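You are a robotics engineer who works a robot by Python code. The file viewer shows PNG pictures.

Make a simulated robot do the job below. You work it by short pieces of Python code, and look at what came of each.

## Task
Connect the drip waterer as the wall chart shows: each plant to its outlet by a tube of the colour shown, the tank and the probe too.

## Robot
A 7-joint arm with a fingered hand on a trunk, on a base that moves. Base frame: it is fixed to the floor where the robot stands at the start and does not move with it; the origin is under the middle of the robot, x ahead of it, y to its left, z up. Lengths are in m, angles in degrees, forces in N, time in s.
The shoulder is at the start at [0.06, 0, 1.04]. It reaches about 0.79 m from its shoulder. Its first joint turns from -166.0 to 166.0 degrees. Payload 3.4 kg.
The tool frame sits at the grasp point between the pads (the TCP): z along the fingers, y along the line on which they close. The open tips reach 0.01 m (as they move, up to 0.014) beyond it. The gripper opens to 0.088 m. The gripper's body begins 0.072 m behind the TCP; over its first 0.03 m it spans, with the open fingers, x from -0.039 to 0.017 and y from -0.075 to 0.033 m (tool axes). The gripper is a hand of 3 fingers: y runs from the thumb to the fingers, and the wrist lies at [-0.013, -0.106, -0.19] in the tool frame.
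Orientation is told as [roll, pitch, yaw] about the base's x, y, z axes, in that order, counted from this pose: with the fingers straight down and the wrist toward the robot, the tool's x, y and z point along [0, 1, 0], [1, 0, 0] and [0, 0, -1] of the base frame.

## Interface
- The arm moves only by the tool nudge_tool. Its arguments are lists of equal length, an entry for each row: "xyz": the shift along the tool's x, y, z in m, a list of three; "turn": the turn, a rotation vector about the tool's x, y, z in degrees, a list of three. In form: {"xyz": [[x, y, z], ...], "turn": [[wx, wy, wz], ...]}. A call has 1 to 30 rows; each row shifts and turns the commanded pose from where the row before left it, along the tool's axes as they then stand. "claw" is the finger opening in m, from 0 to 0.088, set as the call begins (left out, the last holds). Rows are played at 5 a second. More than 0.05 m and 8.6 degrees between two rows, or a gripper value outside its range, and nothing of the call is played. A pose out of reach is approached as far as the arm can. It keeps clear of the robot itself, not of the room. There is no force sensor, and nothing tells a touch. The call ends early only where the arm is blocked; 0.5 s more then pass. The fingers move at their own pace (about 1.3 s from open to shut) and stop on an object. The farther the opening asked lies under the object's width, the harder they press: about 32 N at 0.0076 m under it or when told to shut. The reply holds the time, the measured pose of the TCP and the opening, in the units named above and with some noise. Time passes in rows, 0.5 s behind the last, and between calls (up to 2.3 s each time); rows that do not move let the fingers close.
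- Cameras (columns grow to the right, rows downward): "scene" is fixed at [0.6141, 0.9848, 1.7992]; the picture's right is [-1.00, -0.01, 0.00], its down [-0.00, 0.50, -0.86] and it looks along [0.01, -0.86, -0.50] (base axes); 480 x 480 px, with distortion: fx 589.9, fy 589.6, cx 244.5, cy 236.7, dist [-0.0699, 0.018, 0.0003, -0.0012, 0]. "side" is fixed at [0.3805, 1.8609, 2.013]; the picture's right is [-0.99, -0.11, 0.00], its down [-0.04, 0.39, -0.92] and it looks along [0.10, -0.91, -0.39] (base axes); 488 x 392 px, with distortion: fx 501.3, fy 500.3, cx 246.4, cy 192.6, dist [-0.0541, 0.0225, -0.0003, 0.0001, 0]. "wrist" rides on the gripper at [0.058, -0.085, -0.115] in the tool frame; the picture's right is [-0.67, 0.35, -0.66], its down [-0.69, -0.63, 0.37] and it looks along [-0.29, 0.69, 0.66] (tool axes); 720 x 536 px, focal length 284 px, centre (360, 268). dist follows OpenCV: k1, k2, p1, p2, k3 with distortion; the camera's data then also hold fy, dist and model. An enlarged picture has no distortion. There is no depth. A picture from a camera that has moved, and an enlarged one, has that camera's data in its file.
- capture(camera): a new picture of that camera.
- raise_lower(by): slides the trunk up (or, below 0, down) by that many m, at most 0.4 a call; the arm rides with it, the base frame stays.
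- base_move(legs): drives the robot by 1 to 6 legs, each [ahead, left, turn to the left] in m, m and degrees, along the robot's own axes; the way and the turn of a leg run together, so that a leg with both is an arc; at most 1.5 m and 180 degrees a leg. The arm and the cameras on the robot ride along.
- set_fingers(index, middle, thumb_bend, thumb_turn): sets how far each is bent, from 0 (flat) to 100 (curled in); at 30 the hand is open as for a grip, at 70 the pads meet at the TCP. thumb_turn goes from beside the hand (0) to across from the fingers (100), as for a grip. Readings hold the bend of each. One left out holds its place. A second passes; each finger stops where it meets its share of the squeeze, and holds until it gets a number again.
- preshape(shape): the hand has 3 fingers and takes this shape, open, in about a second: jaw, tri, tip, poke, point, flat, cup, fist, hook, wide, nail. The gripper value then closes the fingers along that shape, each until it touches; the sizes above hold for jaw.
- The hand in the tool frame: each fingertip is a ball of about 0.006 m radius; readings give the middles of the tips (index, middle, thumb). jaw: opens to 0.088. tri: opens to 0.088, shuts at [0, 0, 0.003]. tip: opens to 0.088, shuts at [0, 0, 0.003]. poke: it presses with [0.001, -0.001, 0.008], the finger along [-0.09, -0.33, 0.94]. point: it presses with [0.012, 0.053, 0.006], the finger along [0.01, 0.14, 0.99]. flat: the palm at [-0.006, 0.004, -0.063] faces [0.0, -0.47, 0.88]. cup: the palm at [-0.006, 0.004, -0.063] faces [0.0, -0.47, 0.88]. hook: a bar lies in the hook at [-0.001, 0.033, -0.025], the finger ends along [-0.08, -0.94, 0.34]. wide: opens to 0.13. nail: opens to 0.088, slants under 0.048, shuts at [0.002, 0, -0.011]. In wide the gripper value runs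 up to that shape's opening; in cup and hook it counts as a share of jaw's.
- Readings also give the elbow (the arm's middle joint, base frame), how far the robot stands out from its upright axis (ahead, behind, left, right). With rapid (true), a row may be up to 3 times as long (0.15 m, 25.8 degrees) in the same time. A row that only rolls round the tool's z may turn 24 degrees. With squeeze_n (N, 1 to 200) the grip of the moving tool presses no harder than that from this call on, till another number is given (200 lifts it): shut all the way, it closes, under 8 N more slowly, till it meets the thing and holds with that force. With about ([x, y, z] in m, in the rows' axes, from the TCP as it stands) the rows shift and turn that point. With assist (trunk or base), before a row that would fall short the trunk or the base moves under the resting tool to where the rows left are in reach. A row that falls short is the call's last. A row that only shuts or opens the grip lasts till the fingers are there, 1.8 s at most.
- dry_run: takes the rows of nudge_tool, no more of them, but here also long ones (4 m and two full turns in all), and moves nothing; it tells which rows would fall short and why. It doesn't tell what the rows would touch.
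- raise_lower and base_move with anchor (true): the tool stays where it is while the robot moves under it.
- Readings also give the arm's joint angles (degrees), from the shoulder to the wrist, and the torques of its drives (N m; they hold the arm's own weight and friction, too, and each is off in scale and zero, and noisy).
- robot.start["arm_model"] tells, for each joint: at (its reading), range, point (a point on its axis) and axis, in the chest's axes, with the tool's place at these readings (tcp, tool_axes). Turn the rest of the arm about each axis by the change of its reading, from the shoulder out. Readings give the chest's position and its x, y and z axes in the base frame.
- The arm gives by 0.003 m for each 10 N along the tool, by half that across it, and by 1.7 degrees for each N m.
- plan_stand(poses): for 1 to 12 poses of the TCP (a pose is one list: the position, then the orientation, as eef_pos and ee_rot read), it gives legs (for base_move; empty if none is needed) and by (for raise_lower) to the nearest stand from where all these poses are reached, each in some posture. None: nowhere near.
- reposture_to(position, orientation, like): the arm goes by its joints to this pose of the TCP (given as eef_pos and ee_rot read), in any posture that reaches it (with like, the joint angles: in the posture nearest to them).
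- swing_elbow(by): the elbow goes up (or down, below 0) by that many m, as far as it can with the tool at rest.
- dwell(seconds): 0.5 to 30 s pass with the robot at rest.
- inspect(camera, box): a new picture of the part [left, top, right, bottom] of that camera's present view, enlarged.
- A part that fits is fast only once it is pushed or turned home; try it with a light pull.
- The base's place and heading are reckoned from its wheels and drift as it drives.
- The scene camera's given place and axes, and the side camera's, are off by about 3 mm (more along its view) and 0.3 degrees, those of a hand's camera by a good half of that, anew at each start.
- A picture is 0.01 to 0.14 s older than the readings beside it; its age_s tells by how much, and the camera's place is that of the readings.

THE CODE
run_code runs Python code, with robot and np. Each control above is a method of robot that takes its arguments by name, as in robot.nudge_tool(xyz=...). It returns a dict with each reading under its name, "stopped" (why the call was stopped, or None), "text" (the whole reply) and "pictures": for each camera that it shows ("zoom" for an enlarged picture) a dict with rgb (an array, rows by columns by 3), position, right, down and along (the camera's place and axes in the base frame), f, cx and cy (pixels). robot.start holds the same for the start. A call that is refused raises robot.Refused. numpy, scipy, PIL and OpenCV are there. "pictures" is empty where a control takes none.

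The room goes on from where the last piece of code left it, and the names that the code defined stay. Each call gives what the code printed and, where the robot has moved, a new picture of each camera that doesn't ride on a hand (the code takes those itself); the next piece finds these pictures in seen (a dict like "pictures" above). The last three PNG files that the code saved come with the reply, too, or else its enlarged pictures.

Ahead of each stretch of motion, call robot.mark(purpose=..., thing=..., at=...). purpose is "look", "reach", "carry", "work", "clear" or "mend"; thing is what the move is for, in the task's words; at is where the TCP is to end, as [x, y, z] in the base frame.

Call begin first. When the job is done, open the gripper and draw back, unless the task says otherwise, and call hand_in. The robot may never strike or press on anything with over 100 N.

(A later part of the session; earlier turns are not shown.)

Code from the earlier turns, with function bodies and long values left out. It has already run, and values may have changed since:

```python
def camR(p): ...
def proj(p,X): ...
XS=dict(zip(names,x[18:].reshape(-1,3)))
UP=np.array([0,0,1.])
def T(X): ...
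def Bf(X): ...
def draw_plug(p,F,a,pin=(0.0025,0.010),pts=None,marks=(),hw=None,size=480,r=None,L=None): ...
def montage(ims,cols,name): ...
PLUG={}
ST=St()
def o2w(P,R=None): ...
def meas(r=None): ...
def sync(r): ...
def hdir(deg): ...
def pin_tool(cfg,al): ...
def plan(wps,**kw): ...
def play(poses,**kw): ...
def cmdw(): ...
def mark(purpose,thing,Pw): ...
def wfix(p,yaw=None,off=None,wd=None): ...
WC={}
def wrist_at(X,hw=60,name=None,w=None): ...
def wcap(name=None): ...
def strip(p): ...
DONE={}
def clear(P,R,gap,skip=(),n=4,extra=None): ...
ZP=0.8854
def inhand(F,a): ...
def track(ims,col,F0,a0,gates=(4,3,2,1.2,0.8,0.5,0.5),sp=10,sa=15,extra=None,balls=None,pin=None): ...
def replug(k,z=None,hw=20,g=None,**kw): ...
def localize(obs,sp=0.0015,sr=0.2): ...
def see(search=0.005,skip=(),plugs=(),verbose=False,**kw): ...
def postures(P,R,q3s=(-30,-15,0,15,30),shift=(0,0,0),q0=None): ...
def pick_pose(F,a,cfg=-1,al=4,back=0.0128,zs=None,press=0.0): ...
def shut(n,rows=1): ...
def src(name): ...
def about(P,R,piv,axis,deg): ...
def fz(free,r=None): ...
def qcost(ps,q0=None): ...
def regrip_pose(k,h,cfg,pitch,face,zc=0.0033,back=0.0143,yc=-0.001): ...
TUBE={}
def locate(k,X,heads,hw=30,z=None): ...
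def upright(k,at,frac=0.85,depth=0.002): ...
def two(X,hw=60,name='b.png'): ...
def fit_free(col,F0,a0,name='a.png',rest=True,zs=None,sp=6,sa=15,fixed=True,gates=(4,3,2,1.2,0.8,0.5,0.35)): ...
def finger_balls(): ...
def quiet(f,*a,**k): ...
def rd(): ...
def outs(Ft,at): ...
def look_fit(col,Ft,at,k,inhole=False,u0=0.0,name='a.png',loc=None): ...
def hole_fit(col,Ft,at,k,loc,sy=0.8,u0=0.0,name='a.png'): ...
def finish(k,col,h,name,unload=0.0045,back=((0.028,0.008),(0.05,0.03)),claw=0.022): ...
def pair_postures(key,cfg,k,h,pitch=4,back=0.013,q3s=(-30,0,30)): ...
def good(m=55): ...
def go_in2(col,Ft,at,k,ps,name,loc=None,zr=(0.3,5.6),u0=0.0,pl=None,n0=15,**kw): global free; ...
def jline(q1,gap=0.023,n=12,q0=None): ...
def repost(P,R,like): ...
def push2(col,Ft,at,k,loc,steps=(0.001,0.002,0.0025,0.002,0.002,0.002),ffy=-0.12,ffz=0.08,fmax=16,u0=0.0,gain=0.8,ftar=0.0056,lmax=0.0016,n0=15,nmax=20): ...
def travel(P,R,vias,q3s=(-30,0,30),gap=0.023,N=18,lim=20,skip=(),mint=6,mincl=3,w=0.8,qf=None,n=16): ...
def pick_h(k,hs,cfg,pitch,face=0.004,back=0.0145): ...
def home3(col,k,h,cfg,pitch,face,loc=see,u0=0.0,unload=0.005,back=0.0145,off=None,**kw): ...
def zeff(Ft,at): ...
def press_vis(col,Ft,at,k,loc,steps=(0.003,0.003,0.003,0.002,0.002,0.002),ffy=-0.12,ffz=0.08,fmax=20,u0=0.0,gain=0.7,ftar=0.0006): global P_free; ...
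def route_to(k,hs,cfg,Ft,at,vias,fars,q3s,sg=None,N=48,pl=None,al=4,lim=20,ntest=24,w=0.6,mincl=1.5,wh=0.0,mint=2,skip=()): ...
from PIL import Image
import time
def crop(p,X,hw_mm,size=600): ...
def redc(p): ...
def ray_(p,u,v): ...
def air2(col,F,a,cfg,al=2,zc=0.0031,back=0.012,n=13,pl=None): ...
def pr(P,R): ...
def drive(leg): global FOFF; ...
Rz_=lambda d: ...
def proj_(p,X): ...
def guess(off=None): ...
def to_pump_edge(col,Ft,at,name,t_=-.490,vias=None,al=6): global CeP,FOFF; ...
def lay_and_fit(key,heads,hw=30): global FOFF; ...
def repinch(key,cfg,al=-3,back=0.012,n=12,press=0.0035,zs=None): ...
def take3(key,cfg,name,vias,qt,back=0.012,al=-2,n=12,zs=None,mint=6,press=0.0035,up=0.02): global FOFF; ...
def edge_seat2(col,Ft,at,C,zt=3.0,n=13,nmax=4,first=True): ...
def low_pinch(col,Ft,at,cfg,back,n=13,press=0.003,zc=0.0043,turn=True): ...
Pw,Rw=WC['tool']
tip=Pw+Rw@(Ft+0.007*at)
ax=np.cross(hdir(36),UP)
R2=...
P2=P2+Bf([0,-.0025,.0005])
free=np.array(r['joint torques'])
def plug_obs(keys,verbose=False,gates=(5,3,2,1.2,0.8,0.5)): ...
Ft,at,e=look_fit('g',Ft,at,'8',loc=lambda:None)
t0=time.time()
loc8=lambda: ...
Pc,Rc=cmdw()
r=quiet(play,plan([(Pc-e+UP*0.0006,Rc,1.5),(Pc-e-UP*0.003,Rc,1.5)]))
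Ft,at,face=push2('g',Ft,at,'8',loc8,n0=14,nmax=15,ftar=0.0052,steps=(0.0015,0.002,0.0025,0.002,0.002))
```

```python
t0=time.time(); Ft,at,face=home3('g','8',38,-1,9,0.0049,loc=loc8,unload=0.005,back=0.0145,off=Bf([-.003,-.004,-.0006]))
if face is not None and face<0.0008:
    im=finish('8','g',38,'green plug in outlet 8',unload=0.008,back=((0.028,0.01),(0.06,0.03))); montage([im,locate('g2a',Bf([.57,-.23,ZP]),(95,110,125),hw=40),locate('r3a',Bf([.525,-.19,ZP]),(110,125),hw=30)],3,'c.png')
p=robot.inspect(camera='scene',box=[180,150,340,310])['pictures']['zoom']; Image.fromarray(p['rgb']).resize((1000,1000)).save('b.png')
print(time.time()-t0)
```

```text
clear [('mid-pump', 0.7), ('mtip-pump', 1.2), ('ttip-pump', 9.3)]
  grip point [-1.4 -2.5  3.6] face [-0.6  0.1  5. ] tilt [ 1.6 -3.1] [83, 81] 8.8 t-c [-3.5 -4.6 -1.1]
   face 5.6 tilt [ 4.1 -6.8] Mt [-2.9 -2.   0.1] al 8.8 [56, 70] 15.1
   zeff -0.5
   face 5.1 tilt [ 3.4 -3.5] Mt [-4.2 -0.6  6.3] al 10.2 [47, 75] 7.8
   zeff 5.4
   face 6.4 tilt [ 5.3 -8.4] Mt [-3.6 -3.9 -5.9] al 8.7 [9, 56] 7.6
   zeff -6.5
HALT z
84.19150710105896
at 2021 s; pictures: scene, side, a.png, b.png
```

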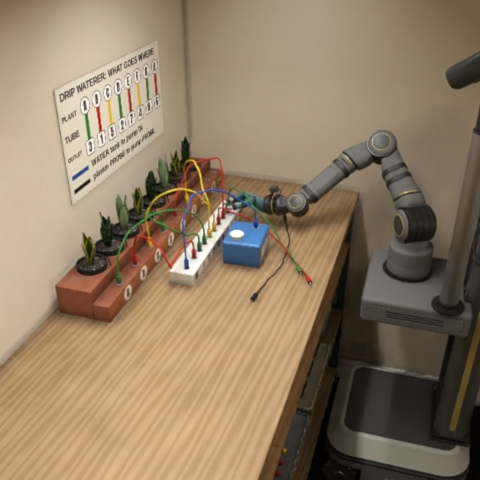

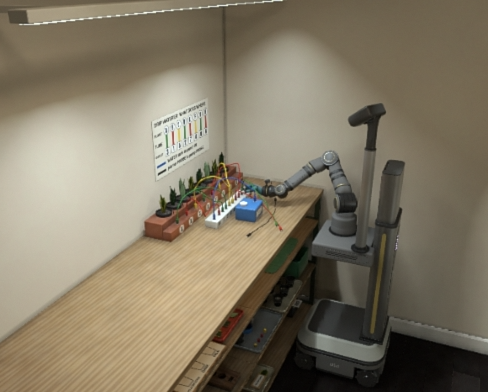

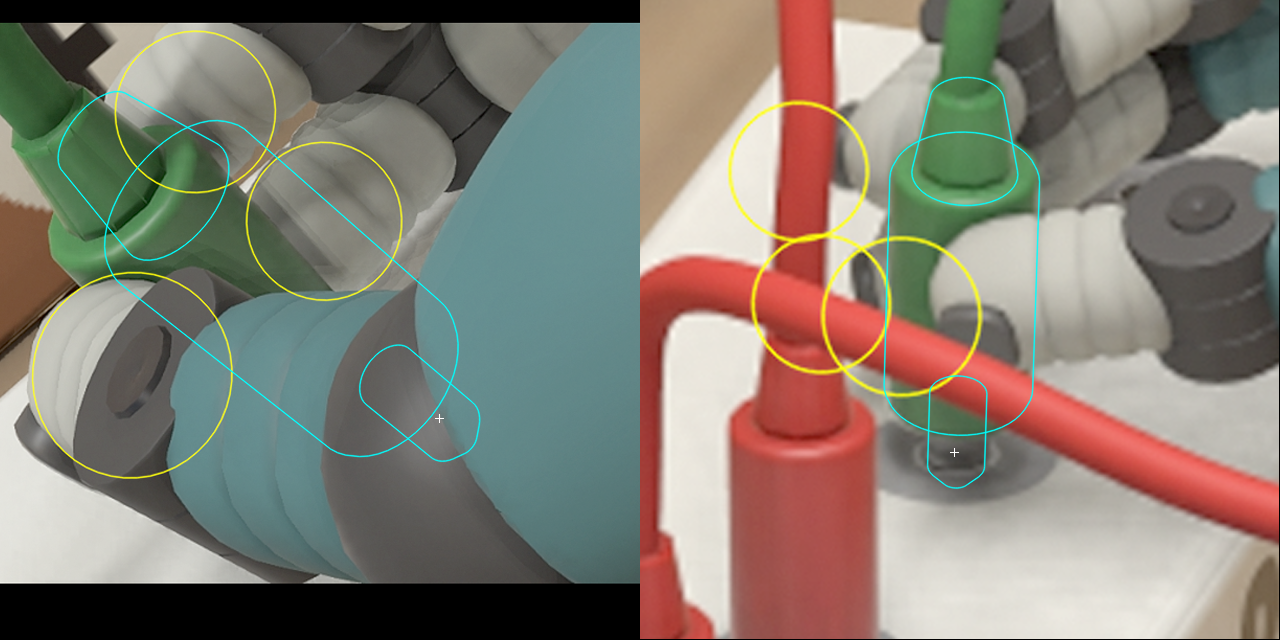

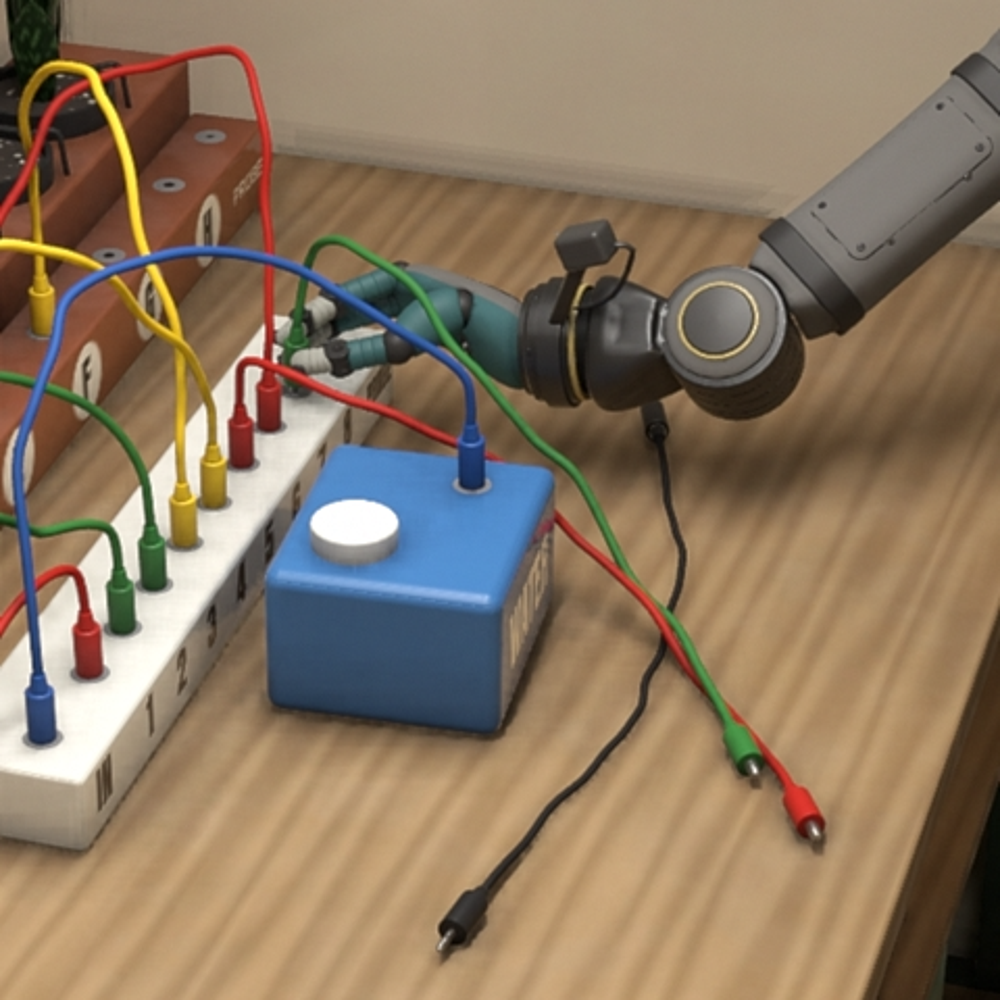

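```python
t0=time.time(); loc8=lambda:see(plugs=('7','6','F','E'),sp=0.002,skip=('8','PR','G','H','PP')); loc8()
at=pin_tool(-1,11); Ft=np.array([-0.0045,-0.0005,0.003])+0.012*at; Ft,at,a,face=hole_fit('g',Ft,at,'8',lambda:None,sy=1.5); z=zeff(Ft,at); print(z,T(WC['tool'][0]-cmdw()[0]),ST.last['fingertips'])
if good(80) and 0.0014<z<0.0046 and np.hypot(a[0],a[1])<0.12:
    free=np.array(ST.last['joint torques']); quiet(shut,14)
    if np.hypot(a[0],a[1])>0.045:
        P2,R2=quiet(upright,'8',at,frac=0.85,depth=0.001); r=quiet(play,plan([(P2,R2,2.5)]))
    quiet(shut,21); Ft,at,face=press_vis('g',Ft,at,'8',loc8,steps=(0.004,0.003,0.003,0.002,0.002))
    if face<0.0008:
        im=finish('8','g',38,'green plug in outlet 8',unload=0.008,back=((0.028,0.01),(0.06,0.03))); montage([im,locate('g2a',Bf([.56,-.23,ZP]),(110,125),hw=30),locate('r3a',Bf([.52,-.18,ZP]),(110,125),hw=20)],3,'c.png')
print(time.time()-t0)
```

```text
loc ['p7', 'p6', 'pF', 'pE'] cost 15.9 tool-reading mm [-0.1 -1.4 -2.3] tool-cmd [-1.  -3.6 -2.4] sd [1.11 0.29 0.69] rot [ 0.   -0.06  0.04]
   face 5.1 tilt [ 3.3 -2.4] Mt [-3.9 -1.3  3.5] al 10.8 [61, 79] 10.4
0.002661927035169713 [-0.0027 -0.0046 -0.0017] [[0.0046, 0.0093, 0.003], [-0.0096, 0.0104, 0.0032], [0.0001, -0.0119, 0.002]]
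   face 5.1 tilt [1.3 4.9] Mt [-5.2 -1.   2.6] al 14.8 [52, 74] 7.5
push 4.0 dz -2.2 [ 0.8441 -0.4437  0.9424] force [ 5.4 -3.1  7.8] tip x [ 7.2 -8.9  1. ] pitch [11, -3] None
   face 4.8 tilt [1.4 1.5] Mt [-2.9 -0.7  2.8] al 13.3 [45, 70] 8.6
push 7.0 dz -2.3 [ 0.8429 -0.4436  0.9401] force [ 7.1 -3.9 10.4] tip x [ 7.2 -8.9  1. ] pitch [12, -3] None
   face 4.1 tilt [1.1 0.6] Mt [-2.6 -0.7  2.6] al 12.7 [46, 74] 8.9
push 10.0 dz -3.1 [ 0.8432 -0.4428  0.937 ] force [ 8.7 -4.2  9.7] tip x [ 7.2 -8.9  2. ] pitch [13, -4] None
   face 1.3 tilt [ 1.4 -0.2] Mt [-2.1 -0.7  2.4] al 13.5 [46, 79] 8.2
push 12.0 dz -1.8 [ 0.8434 -0.442   0.9352] force [ 8.4 -4.8 10.8] tip x [ 7.2 -8.9  2. ] pitch [13, -4] None
   face -0.1 tilt [ 0.9 -0.3] Mt [-2.1 -0.8  2.2] al 13.1 [49, 89] 9.2
unloaded [ 1.6 -3.3 -2.8] pull dz 2.2 [-2.8 -2.2 -5.2]
8 face - socket [-0.21 -0.12 -0.66] tilt [-2.  -0.3] [112] [0.07 0.35 0.2  0.61 0.57]
g2a [ 0.5576 -0.2242  0.8854] yaw 119.4 pitch 0.1 [115] 4.8
r3a [ 0.523  -0.184   0.8857] yaw 117.8 pitch 1.3 [113] 13.5
133.04860758781433
at 2033 s; pictures: scene, side, a.png, c.png
```

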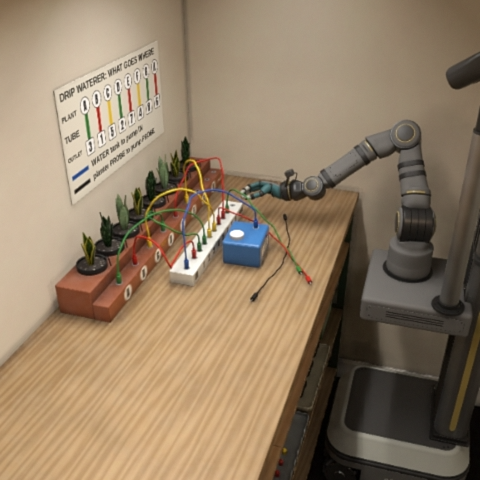

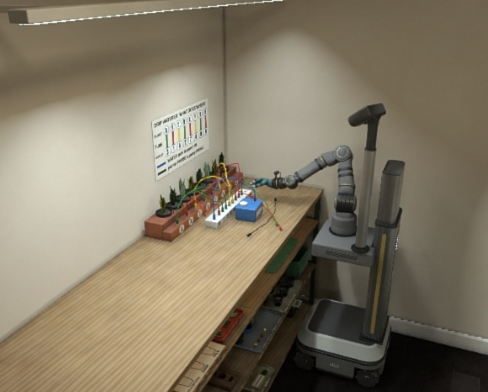

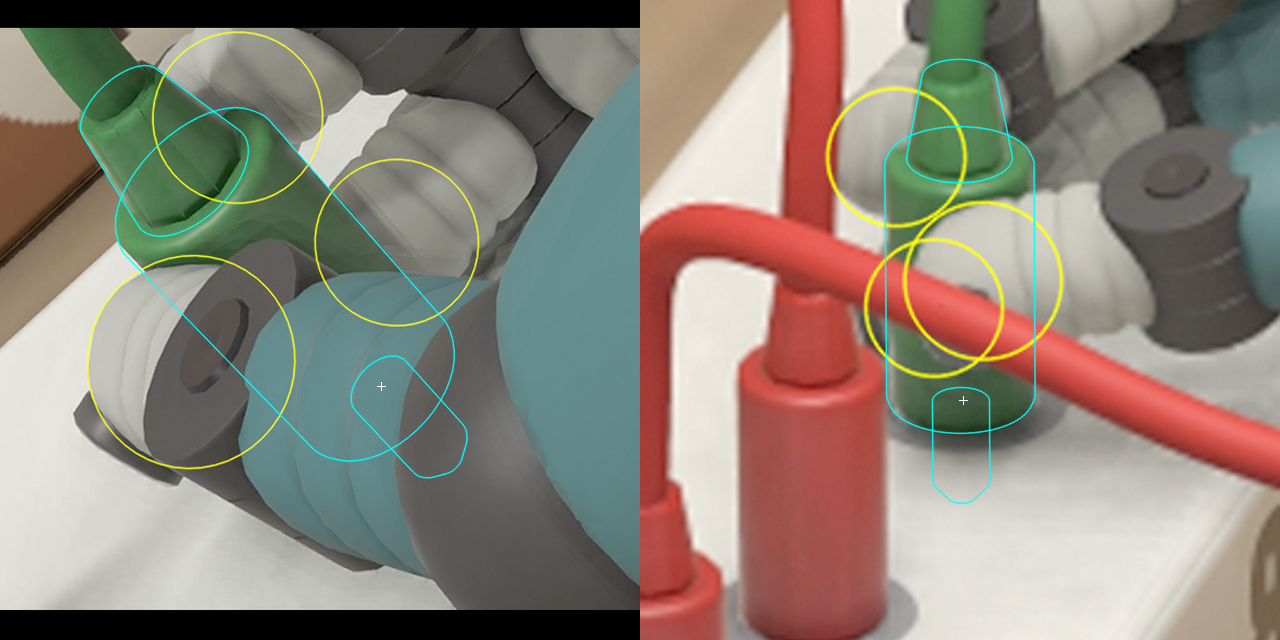

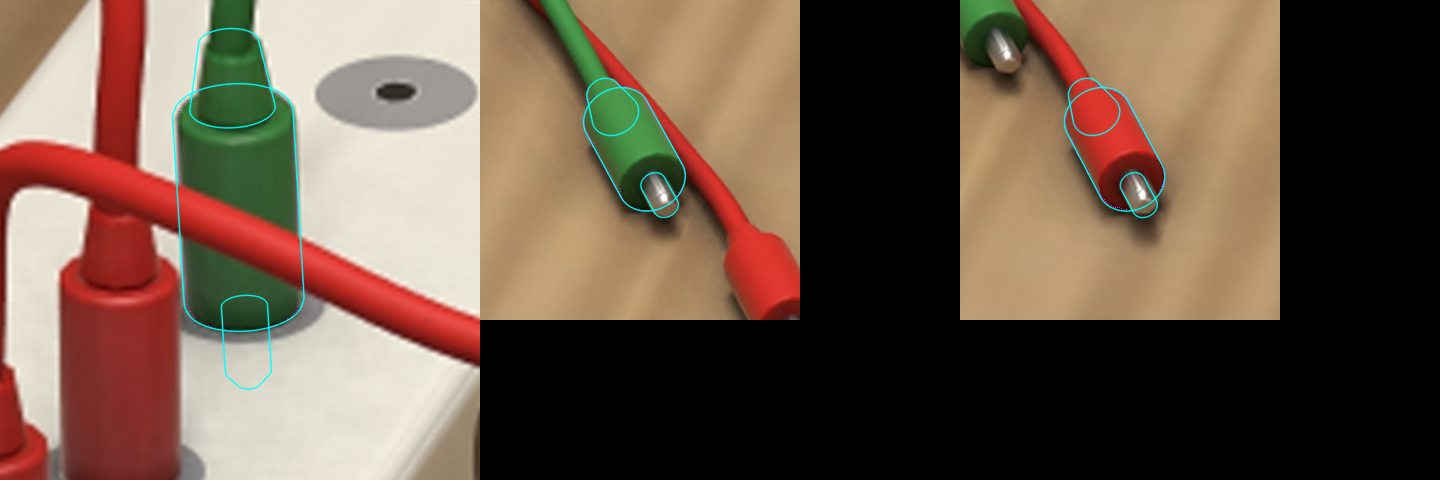

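```python
t0=time.time(); print(ST.last['joint angles'],rd())
TUBE['g2']=np.vstack([np.linspace(XS['8']+UP*0.032,Bf([.825,-.445,1.0]),5),np.linspace(Bf([.825,-.445,1.0]),Bf([.64,-.35,.885]),16)])
C=pair_postures('g2a',1,'G',-20,pitch=6); C2=pair_postures('r3a',1,'H',-30,pitch=6)
for k,hs in (('G',(-12,-20,-28)),('H',(-20,-30,-40))):
    if k=='H': DONE['G']='g'
    for h in hs: print(k,h,[(p_,[x for x in clear(*regrip_pose(k,h,1,p_,0.002,back=0.014),0.012,n=7) if 'ledge' not in x[0]][:2]) for p_ in (2,8)])
DONE.pop('G')
F,a=PLUG['r3a']; Pk,Rk=pick_pose(F,a,cfg=1,al=0,back=0.012); Pb=Pk+Bf([.02,-.03,.09]); QB=postures(Pb,Rk,q3s=(-30,0,30)); print([np.round(q).astype(int).tolist() for q in QB])
Pc,Rc=cmdw(); Pu=Bf([.76,-.53,1.06]); qu=min(postures(Pu,Rc,q3s=(60,)),key=lambda q:np.abs(q-ST.last['joint angles']).sum()); print(np.round(qu))
for q in QB: J=jline(q,q0=qu,n=10); print(np.round(q).astype(int).tolist(),min(j[1][::-1] for j in J),min(j[2] for j in J))
print(time.time()-t0)
```

```text
[80.5, 38.8, 78.1, 126.6, 5.2, -31.8, 42.9] [ 0.796 -0.478  0.971]
5 6 [(475, [-2, -17, 30, 134, 18, 24, -9], [15, 50, 0, 69, -57, -39, -39]), (476, [-35, -14, 0, 134, -5, 23, 10], [15, 50, 0, 69, -57, -39, -39]), (487, [-2, -17, 30, 134, 18, 24, -9], [32, 54, 30, 69, -69, -28, -49])]
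5 6 [(499, [-15, -16, 30, 134, -3, 25, 21], [21, 54, 0, 62, -56, -34, -38]), (510, [-15, -16, 30, 134, -3, 25, 21], [4, 58, -30, 62, -43, -43, -26]), (511, [-15, -16, 30, 134, -3, 25, 21], [37, 58, 30, 62, -68, -24, -49])]
G -12 [(2, [('cam-table', -5.4), ('palm-pump', 12.9)]), (8, [('cam-table', 8.2), ('mtip-box', 13.3)])]
G -20 [(2, [('cam-table', -5.4), ('palm-pump', 11.3)]), (8, [('cam-table', 8.2), ('mtip-box', 11.5)])]
G -28 [(2, [('cam-table', -5.4), ('flange-pump', 7.2)]), (8, [('cam-table', 8.2), ('mid-box', 9.8)])]
H -20 [(2, [('cam-table', -5.4), ('mtip-box', 12.3)]), (8, [('cam-table', 8.2), ('mtip-box', 11.6)])]
H -30 [(2, [('cam-table', -5.4), ('mid-box', 9.7)]), (8, [('cam-table', 8.2), ('mid-box', 8.9)])]
H -40 [(2, [('cam-table', -5.4), ('mid-box', 5.2)]), (8, [('mid-box', 4.5), ('mid-pots', 5.5)])]
[[-4, -23, 30, 126, 11, 39, 2], [-41, -20, 0, 126, -13, 39, 21], [-79, -23, -30, 126, -34, 44, 37], [-79, -23, -30, 126, 147, -44, -143]]
[ 86.  -8.  60. 125. -57. -34. 139.]
[-4, -23, 30, 126, 11, 39, 2] (-1.5, 'index-tubeT') 2.8
[-41, -20, 0, 126, -13, 39, 21] (2.9, 'mid-tubeT') 3.7
[-79, -23, -30, 126, -34, 44, 37] (25.7, 'mtip-tubeT') 17.5
[-79, -23, -30, 126, 147, -44, -143] (46.7, 'itip-tubeT') 46.3
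4.016629695892334
at 2033 s; pictures: none, as the robot has not moved
```

```python
t0=time.time(); Pc,Rc=cmdw(); mark('reach','green plug for plant G',PLUG['g2a'][0]); r=quiet(play,plan([(Bf([.785,-.53,1.02]),Rc,3)]),claw=0.02); print(r['joint angles']); best=None
for dv in ([0,-.03,.09],[-.02,-.04,.10],[-.02,-.06,.13]):
    for q in postures(Pk+Bf(dv),Rk,q3s=(-25,0)):
        if q[5]>0:
            J=jline(q,n=10); c=min(min(j[1][1] for j in J),min(j[2] for j in J)); print(dv,np.round(q).astype(int).tolist(),c)
            if best is None or min(c,30)-abs(q[2])*0.1>best[0]: best=(min(c,30)-abs(q[2])*0.1,dv,q)
if best[0]>15:
    r=repost(Pk+Bf(best[1]),Rk,best[2]); FOFF=np.zeros(3); r=quiet(play,plan([(Pk+UP*0.04,Rk,2),(Pk+UP*0.018,Rk,2)]),claw=0.02); wcap(); quiet(localize,[]); print(r['joint angles'],T(WC['tool'][0]-cmdw()[0]))
    F,a=PLUG['r3a']; F2,a2=fit_free('r',F,a,name='c.png',sa=4,fixed=False); FOFF=WC['tool'][0]-cmdw()[0]+(F-F2)*[1,1,0]; print('FOFF',T(FOFF)); Ft,at=inhand(F2,a2); print(np.round(Ft*1000,1))
    if WC['ne'][0]>50 and np.linalg.norm(FOFF)<0.008:
        v=hdir(205); mark('work','red plug, out of the way',Pk+v*0.031); P0=Pk-FOFF+UP*0.002
        r=quiet(play,plan([(P0,Rk,2),(P0+v*0.031,Rk,3),(P0+v*0.028+UP*0.022,Rk,2)])); two(Bf([.535,-.21,ZP]),24,'b.png'); montage([replug('g2a',hw=16),locate('r3a',F+v*0.027,(110,125,140),hw=14)],2,'a.png')
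print(time.time()-t0)
```

```text
[97.6, 38.2, 89.2, 123.5, 1.7, -18.0, 44.6]
[0, -0.03, 0.09] [-45, -23, 0, 128, -15, 41, 25] -41.2
[0, -0.03, 0.09] [-77, -26, -25, 128, -34, 46, 41] -47.3
[-0.02, -0.04, 0.1] [-46, -28, 0, 131, -16, 44, 26] -40.6
[-0.02, -0.04, 0.1] [-81, -32, -25, 131, -38, 51, 45] -42.9
[-0.02, -0.06, 0.13] [-42, -32, 0, 128, -11, 50, 19] -37.2
[-0.02, -0.06, 0.13] [-81, -37, -25, 128, -37, 58, 41] -45.1
4.899045944213867
at 2035 s; pictures: scene, side
```

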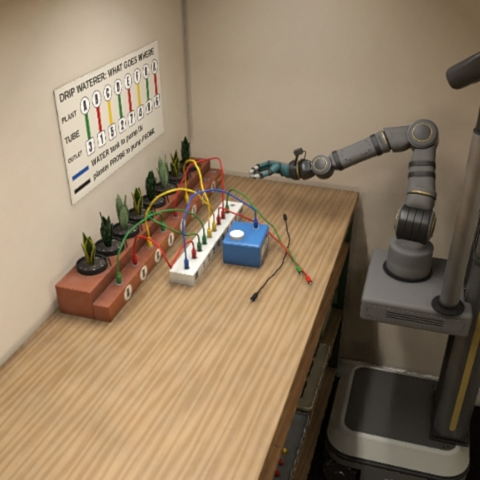

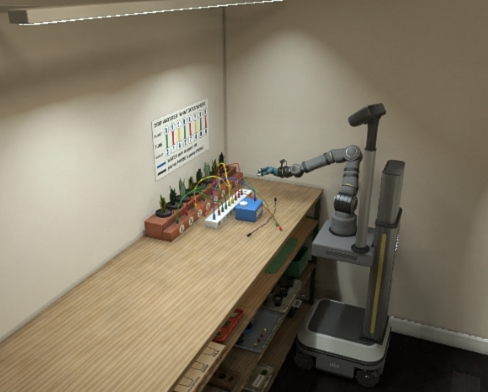

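```python
def jcl(q,q0=None):
    J=jline(q,q0=q0,n=10); return min(min(j[1][1] for j in J),min(j[2] for j in J))
def repost2(P,R,qf,mids=([.60,-.50,1.06],[.56,-.45,1.10],[.62,-.56,1.08]),q3s=(-20,0,20)):
    Q1=[q for q in postures(P,R,q3s=q3s) if qf(q)]; Q1.sort(key=lambda q:abs(q[2]))
    for q in Q1:
        if jcl(q)>20: return repost(P,R,q)
    for m in mids:
        for qm in [q for q in postures(Bf(m),R,q3s=(0,30)) if qf(q)]:
            if jcl(qm)>20:
                for q in Q1:
                    if jcl(q,qm)>20: repost(Bf(m),R,qm); return repost(P,R,q)
    print('no way'); return None
t0=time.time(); r=repost2(Pk+Bf([0,-.02,.08]),Rk,lambda q:q[5]>0)
if r:
    r=quiet(play,plan([(Pk+UP*0.04,Rk,2),(Pk+UP*0.018,Rk,2)]),claw=0.02); wcap(); quiet(localize,[]); print(r['joint angles'],T(WC['tool'][0]-cmdw()[0]))
    F,a=PLUG['r3a']; F2,a2=fit_free('r',F,a,name='c.png',sa=4,fixed=False); FOFF=WC['tool'][0]-cmdw()[0]+(F-F2)*[1,1,0]; print('FOFF',T(FOFF)); Ft,at=inhand(F2,a2); print(np.round(Ft*1000,1))
    if WC['ne'][0]>50 and np.linalg.norm(FOFF)<0.008:
        v=hdir(205); mark('work','red plug, out of the way',Pk+v*0.031); P0=Pk-FOFF+UP*0.002
        r=quiet(play,plan([(P0,Rk,2),(P0+v*0.031,Rk,3),(P0+v*0.028+UP*0.022,Rk,2)])); two(Bf([.535,-.21,ZP]),24,'b.png'); montage([replug('g2a',hw=16)],1,'a.png')
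print(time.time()-t0,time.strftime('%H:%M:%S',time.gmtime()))
```

```text
reposture None [63.3, -33.8, 27.1, 109.6, 47.4, 84.7, -63.6] [0.1 0.2 0.9]
Traceback (most recent call last):
  File "code805", line 13, in <module>
    t0=time.time(); r=repost2(Pk+Bf([0,-.02,.08]),Rk,lambda q:q[5]>0)
                      ~~~~~~~^^^^^^^^^^^^^^^^^^^^^^^^^^^^^^^^^^^^^^^^
  File "code805", line 11, in repost2
    if jcl(q,qm)>20: repost(Bf(m),R,qm); return repost(P,R,q)
                                                ~~~~~~^^^^^^^
  File "code719", line 2, in repost
    p_,o_=to_read(P,R); r=robot.reposture_to(position=p_,orientation=o_,like=[float(x) for x in like]); sync(r); print('reposture',r['stopped'],r['joint angles'],np.round(T(o2w(*meas())[0]-P)*1000,1)); return r
                          ~~~~~~~~~~~~~~~~~~^^^^^^^^^^^^^^^^^^^^^^^^^^^^^^^^^^^^^^^^^^^^^^^^^^^^^^^^^^
Refused: it found no way there; nothing moved
at 2039 s; pictures: scene, side
```

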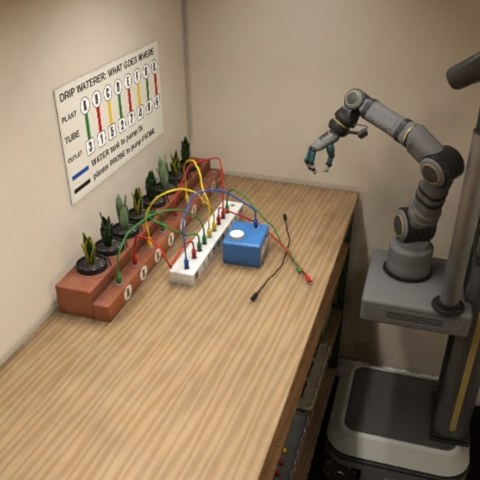

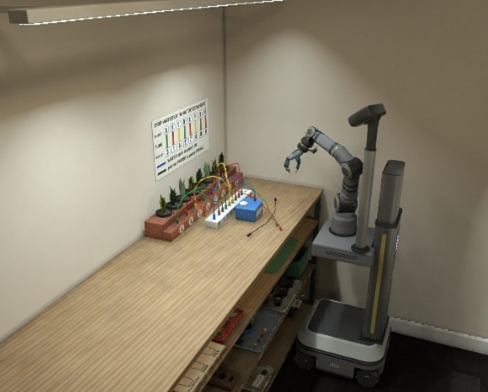

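```python
t0=time.time(); r=robot.raise_lower(by=0.075); sync(r); wcap(); quiet(localize,[]); print(r['joint angles'],rd())
ps=travel(Pk+UP*0.018,Rk,[(0.45,Bf([.60,-.34,1.03])),(0.85,Pk+Bf([.005,-.005,.045]))],q3s=(-25,0,25),gap=0.02,N=24,qf=lambda q:abs(q[4])<100,n=20)
if ps:
    r=quiet(play,ps,claw=0.02); wcap(); quiet(localize,[]); print(r['stopped'],r['joint angles'],T(WC['tool'][0]-cmdw()[0]))
    if not r['stopped']:
        F,a=PLUG['r3a']; F2,a2=fit_free('r',F,a,name='c.png',sa=4,fixed=False); FOFF=WC['tool'][0]-cmdw()[0]+(F-F2)*[1,1,0]; print('FOFF',T(FOFF)); Ft,at=inhand(F2,a2); print(np.round(Ft*1000,1))
        if WC['ne'][0]>50 and np.linalg.norm(FOFF)<0.008:
            v=hdir(205); P0=Pk-FOFF+UP*0.002; ps=plan([(P0,Rk,2),(P0+v*0.031,Rk,3),(P0+v*0.028+UP*0.022,Rk,2)]); print(qcost(ps))
            mark('work','red plug, out of the way',Pk+v*0.031); r=quiet(play,ps); print(r['stopped']); two(Bf([.535,-.21,ZP]),24,'b.png'); montage([replug('g2a',hw=16)],1,'a.png')
print(time.time()-t0)
```

```text
[64.3, -34.1, 27.6, 109.6, 47.9, 85.1, -64.0] [ 0.5597 -0.4503  1.1738]
[[-24, -3, 25, 139, -51, 14, 68], [-49, -3, 0, 139, -54, 15, 71], [-74, -3, -25, 139, -57, 16, 73]]
qcost (np.float64(6.618444820452737), np.float64(321.897781617913), np.float64(27.031386870245647), 5.6427843828428485e-05, [42, -41, 82, 139, 76, 27, -41])
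sim (18, [('mtip-table', 19.4), ('mid-table', 24.6), ('mid-tubeT', 66.9), ('mid-tank', 69.1), ('mtip-tank', 76.0)], [42, -41, 82, 139, 76, 27, -41], 0.0001)
tubes {'g3': ('mid', 219.2), 'y1': ('mid', 198.8), 'g1': ('mid', 233.1), 'b1': ('mid', 66.7), 'y2': ('mid', 207.4), 'r3': ('mtip', 125.5), 'r2': ('mid', 187.6), 'g2': ('mtip', 118.1)}
None [35.1, -17.5, 80.8, 139.1, 24.6, 10.4, -0.5] [-0.0017  0.0001  0.0001]
[ 0.5229 -0.1841  0.8865] head 117.4 slope -2.9 [114] 4.4 [0.3  0.12 0.41 0.99 1.67]
FOFF [-0.0016  0.0002  0.0001]
[ 8.8  1.6 21.5]
(np.float64(6.27808831333418), np.float64(98.00047498008317), np.float64(6.224706293377689), 5.117428531317215e-05, [17, -22, 65, 144, 27, 12, 0])
None
g2a [ 0.5552 -0.2256  0.8854] yaw 118.8 pitch 0.1 [114] 7.7
30.022112369537354
at 2047 s; pictures: scene, side, c.png, b.png, a.png
```

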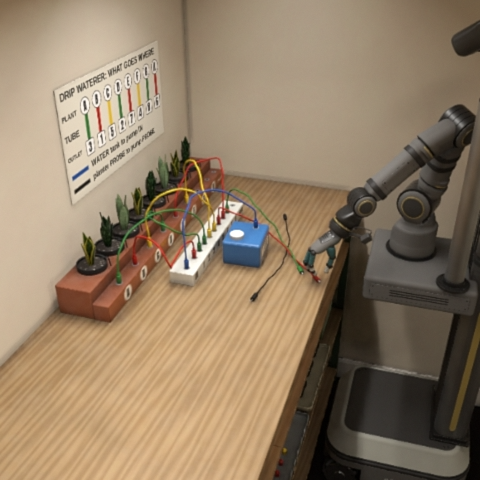

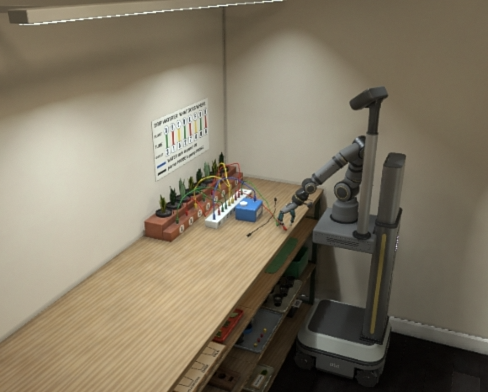

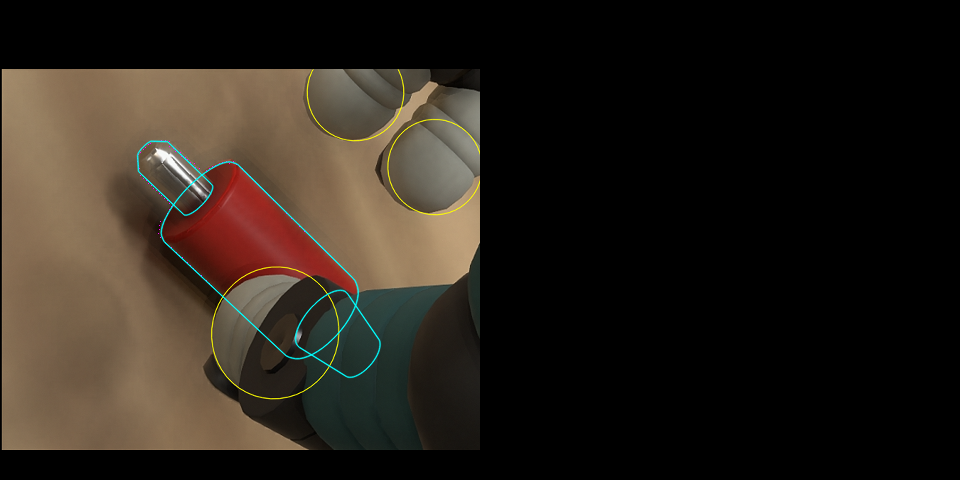

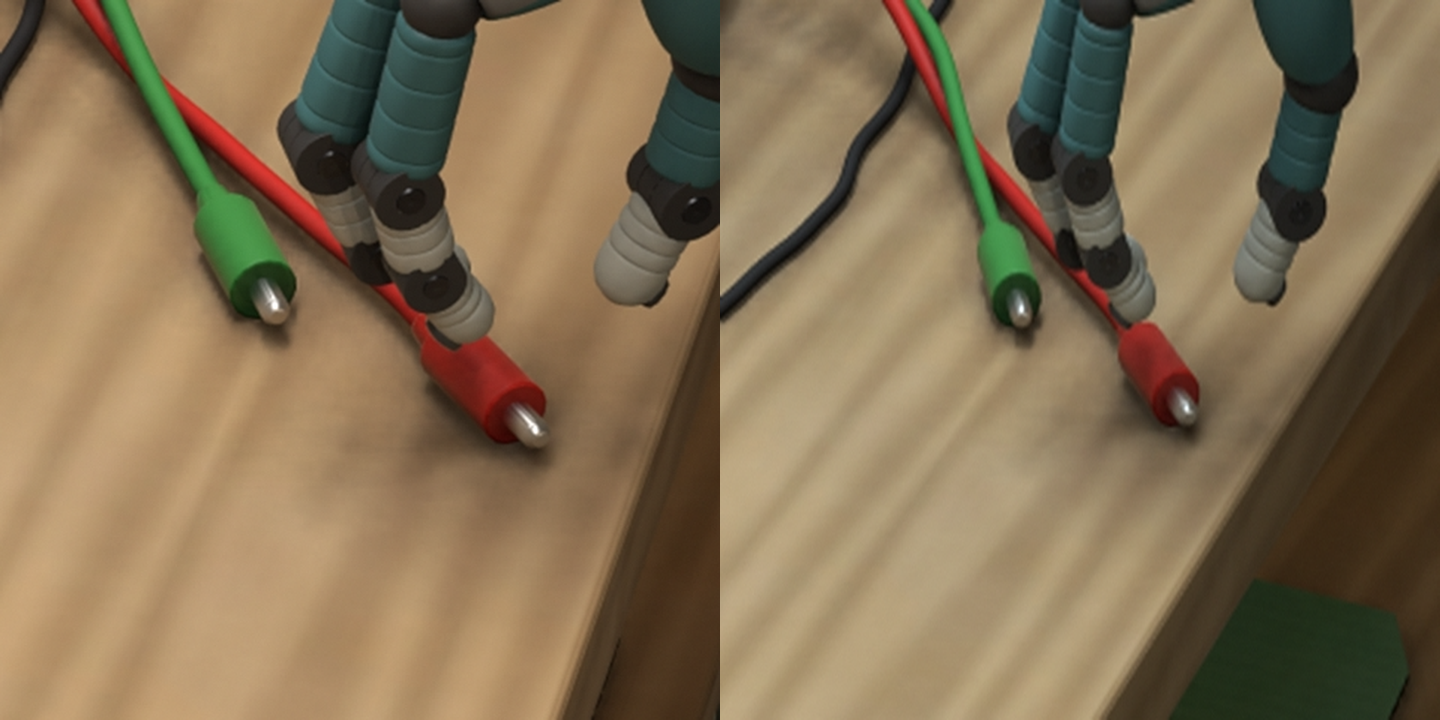

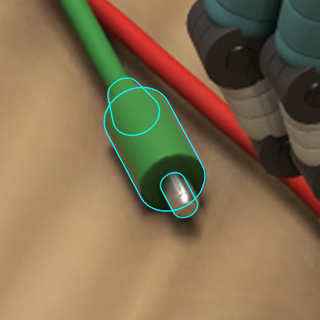

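```python
t0=time.time(); F,a=PLUG['g2a']; Pk,Rk=pick_pose(F,a,cfg=1,al=4,back=0.012); y=Rk[:,1]; mark('reach','green plug for plant G',Pk); P1=Pk-FOFF+a*0.014+y*0.003
r=quiet(play,plan([(P1+UP*0.02,Rk,3)]),claw=0.021,squeeze_n=20); quiet(guess); F2,a2=fit_free('g',F,a,name='c.png',sa=4); e=(F2-F)*[1,1,0]; print(T(e),r['joint angles'])
if WC['ne'][0]>50 and np.linalg.norm(e)<0.005:
    r=quiet(play,plan([(P1+e+UP*0.008,Rk,1.5),(P1+e+UP*0.0005,Rk,1.5),(Pk-FOFF+e+a*0.006-y*0.002+UP*0.0005,Rk,1.5),(Pk-FOFF+e-y*0.002+UP*0.001,Rk,1.5),(Pk-FOFF+e+UP*0.002,Rk,1)])); quiet(guess)
    F,a=fit_free('g',F2,a2,name='c.png',sa=4); PLUG['g2a']=(F,a); Ft,at=inhand(F,a); print(np.round(Ft*1000,1),np.round(at,3))
    if WC['ne'][0]>45: Ft,at,z,al_=low_pinch('g',Ft,at,1,0.012,n=12,press=0.0035); print(ST.last['fingertips'],'mean out',outs(Ft,at))
print(time.time()-t0)
```

```text
[ 0.5552 -0.2264  0.885 ] head 119.3 slope 0.0 [28, 109] 7.9 [0.08 0.14 0.15 0.51 0.27]
[ 0.0001 -0.0008  0.    ] [18.2, -5.5, 54.4, 140.2, 22.0, 6.2, -10.8]
7.632646322250366
at 2049 s; pictures: scene, side, c.png
```

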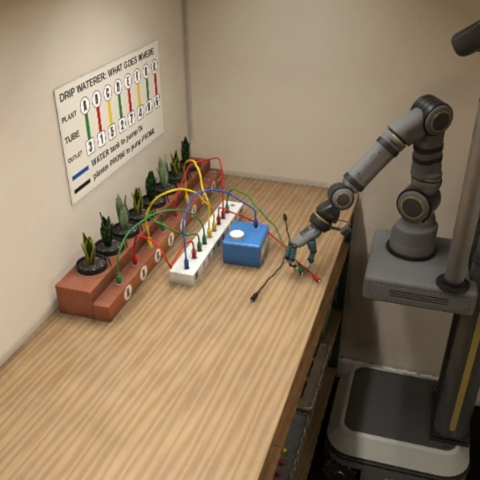

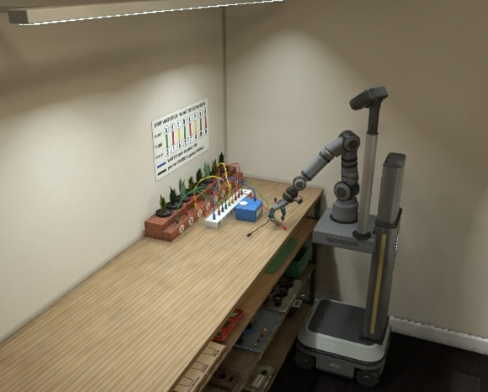

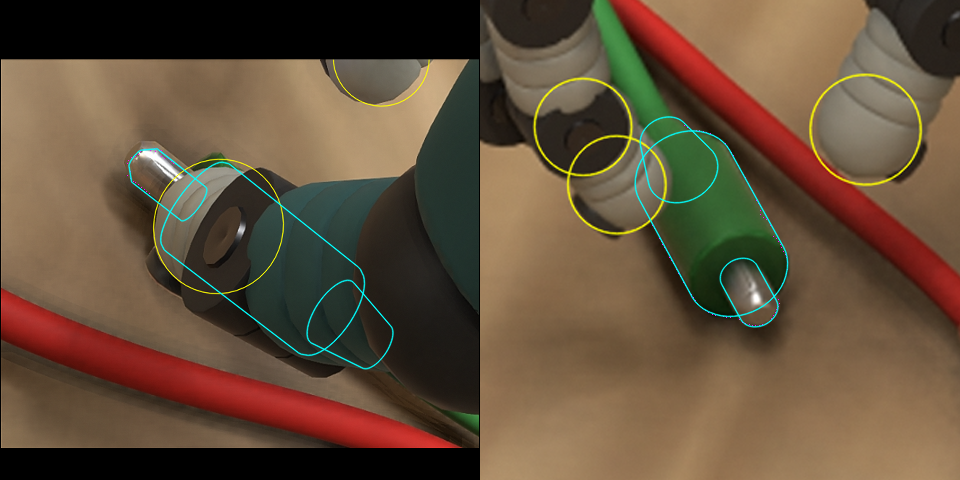

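```python
t0=time.time()
r=quiet(play,plan([(P1+e+UP*0.008,Rk,1.5),(P1+e+UP*0.0005,Rk,1.5),(Pk-FOFF+e+a*0.006-y*0.002+UP*0.0005,Rk,1.5),(Pk-FOFF+e-y*0.002+UP*0.001,Rk,1.5),(Pk-FOFF+e+UP*0.002,Rk,1)])); quiet(guess)
F,a=fit_free('g',F2,a2,name='c.png',sa=4); PLUG['g2a']=(F,a); Ft,at=inhand(F,a); print(np.round(Ft*1000,1),np.round(at,3))
if sum(WC['ne'])>100: Ft,at,z,al_=low_pinch('g',Ft,at,1,0.012,n=12,press=0.0035); print(ST.last['fingertips'],'mean out',outs(Ft,at))
print(time.time()-t0)
```

```text
[ 0.5544 -0.2263  0.8853] head 119.3 slope -0.5 [129, 128] 20.2 [0.04 0.07 0.06 0.24 0.26]
[10.2 -0.7  7.7] [ 0.998 -0.013  0.059]
down [ 0.5613 -0.234   0.8899] 2.7 1.2 None
  t 2057.1 z 4.57 al 3.9 ay -0.06 face x 10.3 out [1.8 1.3 2.5] n [80, 58] gap 0.0085
[[0.0063, 0.0082, 0.0033], [-0.0103, 0.0108, 0.0026], [0.0002, -0.0121, 0.0021]] mean out 2.0458501930975834
41.07465410232544
at 2057 s; pictures: scene, side, c.png, a.png
```

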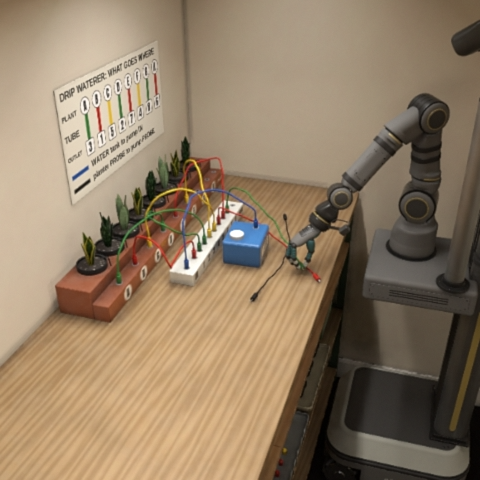

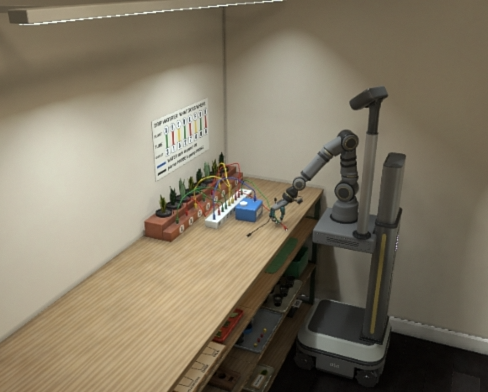

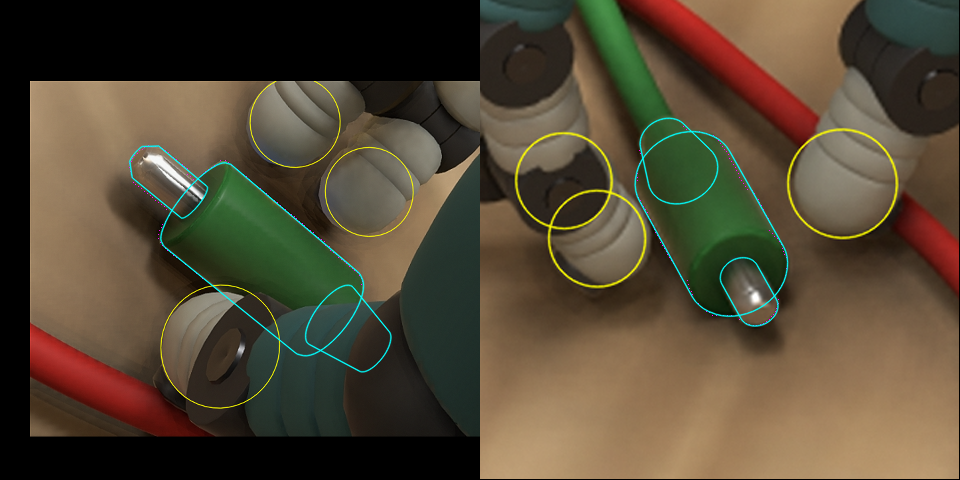

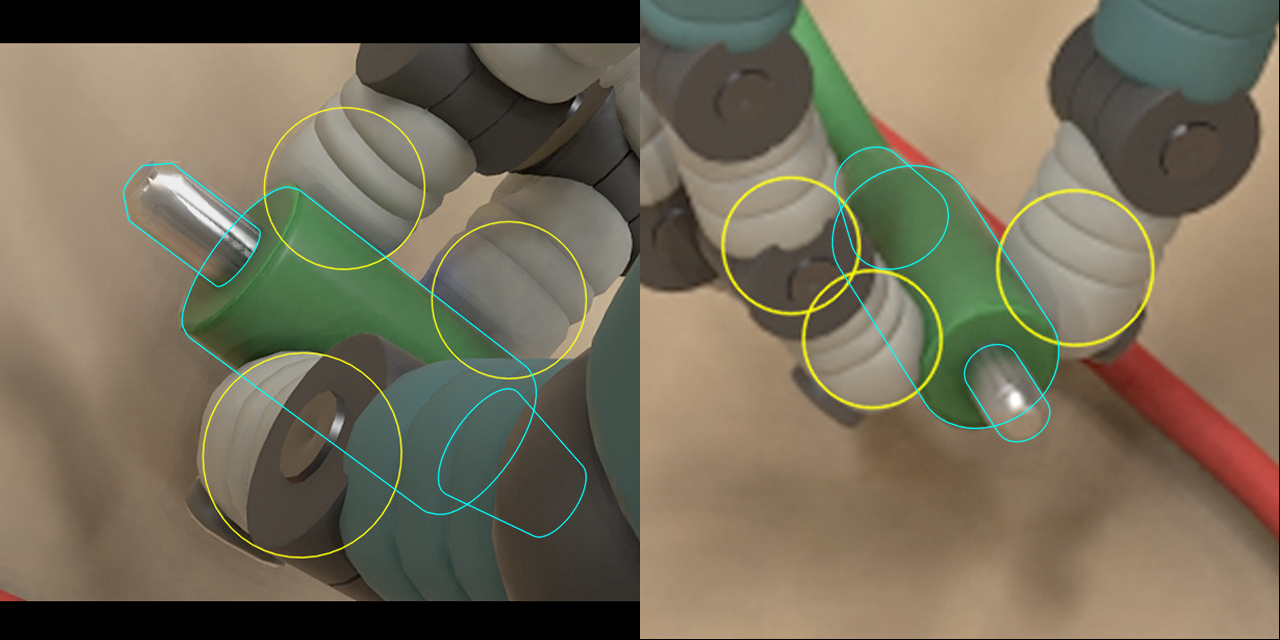

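```python
t0=time.time(); TUBE.pop('g2',None); Pw,Rw=WC['tool']; far=XS['8']+UP*0.07
locG=lambda:see(plugs=('F','E'),skip=('PR',))
ps=route_to('G',(-20,-26),1,Ft,at,[(0.14,Pw+Bf([.02,-.03,.06])),(0.34,Bf([.645,-.42,1.03])),(0.55,Bf([.76,-.56,1.04])),(0.75,Bf([.89,-.565,1.01])),(0.9,Bf([.967,-.543,.975]))],[far,far],(0,30),al=7,w=0.7,mint=3,sg=-1,N=32)
if ps: Ft,at,face=go_in2('g',Ft,at,'G',ps,'green plug into plant G',loc=locG,n0=14,nmax=15,ftar=0.0052); print([o[0] for o in WC['obs']],ST.last['joint angles']); two(XS['G']+UP*0.015,14,'b.png')
print(time.time()-t0)
```

```text
[(-26, [31, 63, 30, 71, -45, -33, -75]), (-20, [32, 65, 30, 67, -62, -34, -61]), (-26, [12, 59, 0, 71, -36, -42, -57]), (-20, [15, 60, 0, 67, -48, -46, -49])]
no route [(-20, 13, 0.059, [-52, -43, -51]), (-26, 11, 0.002, [-46, -33, -74]), (-20, 13, 0.016, [-57, -39, -55]), (-26, 10, 0.003, [-47, -33, -74]), (-26, 10, 0.003, [-45, -35, -70]), (-20, 10, 0.011, [-61, -36, -59]), (-26, 10, 0.004, [-39, -41, -60]), (-20, 11, 0.033, [-49, -45, -49]), (-20, 11, 0.056, [-58, -39, -56]), (-26, 10, 0.028, [-49, -29, -81])]
21.06036353111267
at 2057 s; pictures: none, as the robot has not moved
```

```python
t0=time.time()
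ps=route_to('G',(-26,-22),1,Ft,at,[(0.14,Pw+Bf([.025,-.02,.07])),(0.34,Bf([.66,-.41,1.09])),(0.55,Bf([.79,-.555,1.07])),(0.75,Bf([.90,-.565,1.01])),(0.9,Bf([.967,-.543,.975]))],[far,far],(0,30),al=7,w=0.7,mint=3,sg=-1,N=24)
if ps: Ft,at,face=go_in2('g',Ft,at,'G',ps,'green plug into plant G',loc=locG,n0=14,nmax=15,ftar=0.0052); print([o[0] for o in WC['obs']],ST.last['joint angles']); two(XS['G']+UP*0.015,14,'b.png')
print(time.time()-t0)
```

```text
[(-26, [31, 63, 30, 71, -45, -33, -75]), (-22, [32, 64, 30, 69, -56, -34, -66]), (-26, [12, 59, 0, 71, -36, -42, -57]), (-22, [14, 60, 0, 69, -44, -44, -52])]
h -26 cost 1.4 rot 121 4.9 s end clear [('cam-table', -1.0), ('index-ledge', 4.3), ('itip-ledge', 4.6)] tilt [-1.6 -0.1]
plug [(121, 6), (120, 14), (119, 37), (120, 53), (135, 58), (149, 64), (174, 70), (-151, 73), (-135, 81), (-142, 86), (-157, 88), (-176, 88)]
out [ 0.29  0.38  0.56  0.61  0.43  0.08 -0.21 -0.42 -0.61 -0.78 -0.83 -0.84]
qcost (np.float64(10.493082700796105), np.float64(449.84421824314876), np.float64(1.7536650737030912), 9.09016918277522e-05, [30, 63, 29, 70, -46, -33, -73])
sim (23, [('cam-table', 7.6), ('mtip-box', 10.2), ('mid-box', 10.5), ('itip-box', 11.1), ('mtip-pots', 12.8)], [30, 63, 29, 70, -46, -33, -73], 0.0001)
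tubes {'g3': ('mid', 220.3), 'y1': ('palm', 167.8), 'g1': ('index', 223.4), 'b1': ('mid', 73.0), 'y2': ('mid', 38.1), 'r3': ('mtip', 129.6), 'r2': ('palm', 93.5)}
  tip [-1.2  -1.23  4.98] tilt [-0.   1.6] Mt [-1.9 -0.9  4.1] al 4.4 [66, 43] 8.0 t-c [-3.4 -2.3  0.5] gap 0.0078
  tip [-1.1  -1.37  5.25] tilt [0.  1.6] Mt [-2.  -0.9  4.1] al 4.5 [67, 47] 9.1 t-c [-3.4 -2.5  0.8] gap 0.0078
  tip [4.11 2.26 2.9 ] tilt [6.5 4.4] Mt [-2.5 -0.8  4.5] al 8.8 [64, 23] 9.3 t-c [-1.8 -1.5  0.5] gap 0.0079
HALT
['pF'] [30.5, 63.2, 30.7, 70.2, -45.1, -32.0, -76.9]
65.70212984085083
at 2063 s; pictures: scene, side, a.png, b.png
```

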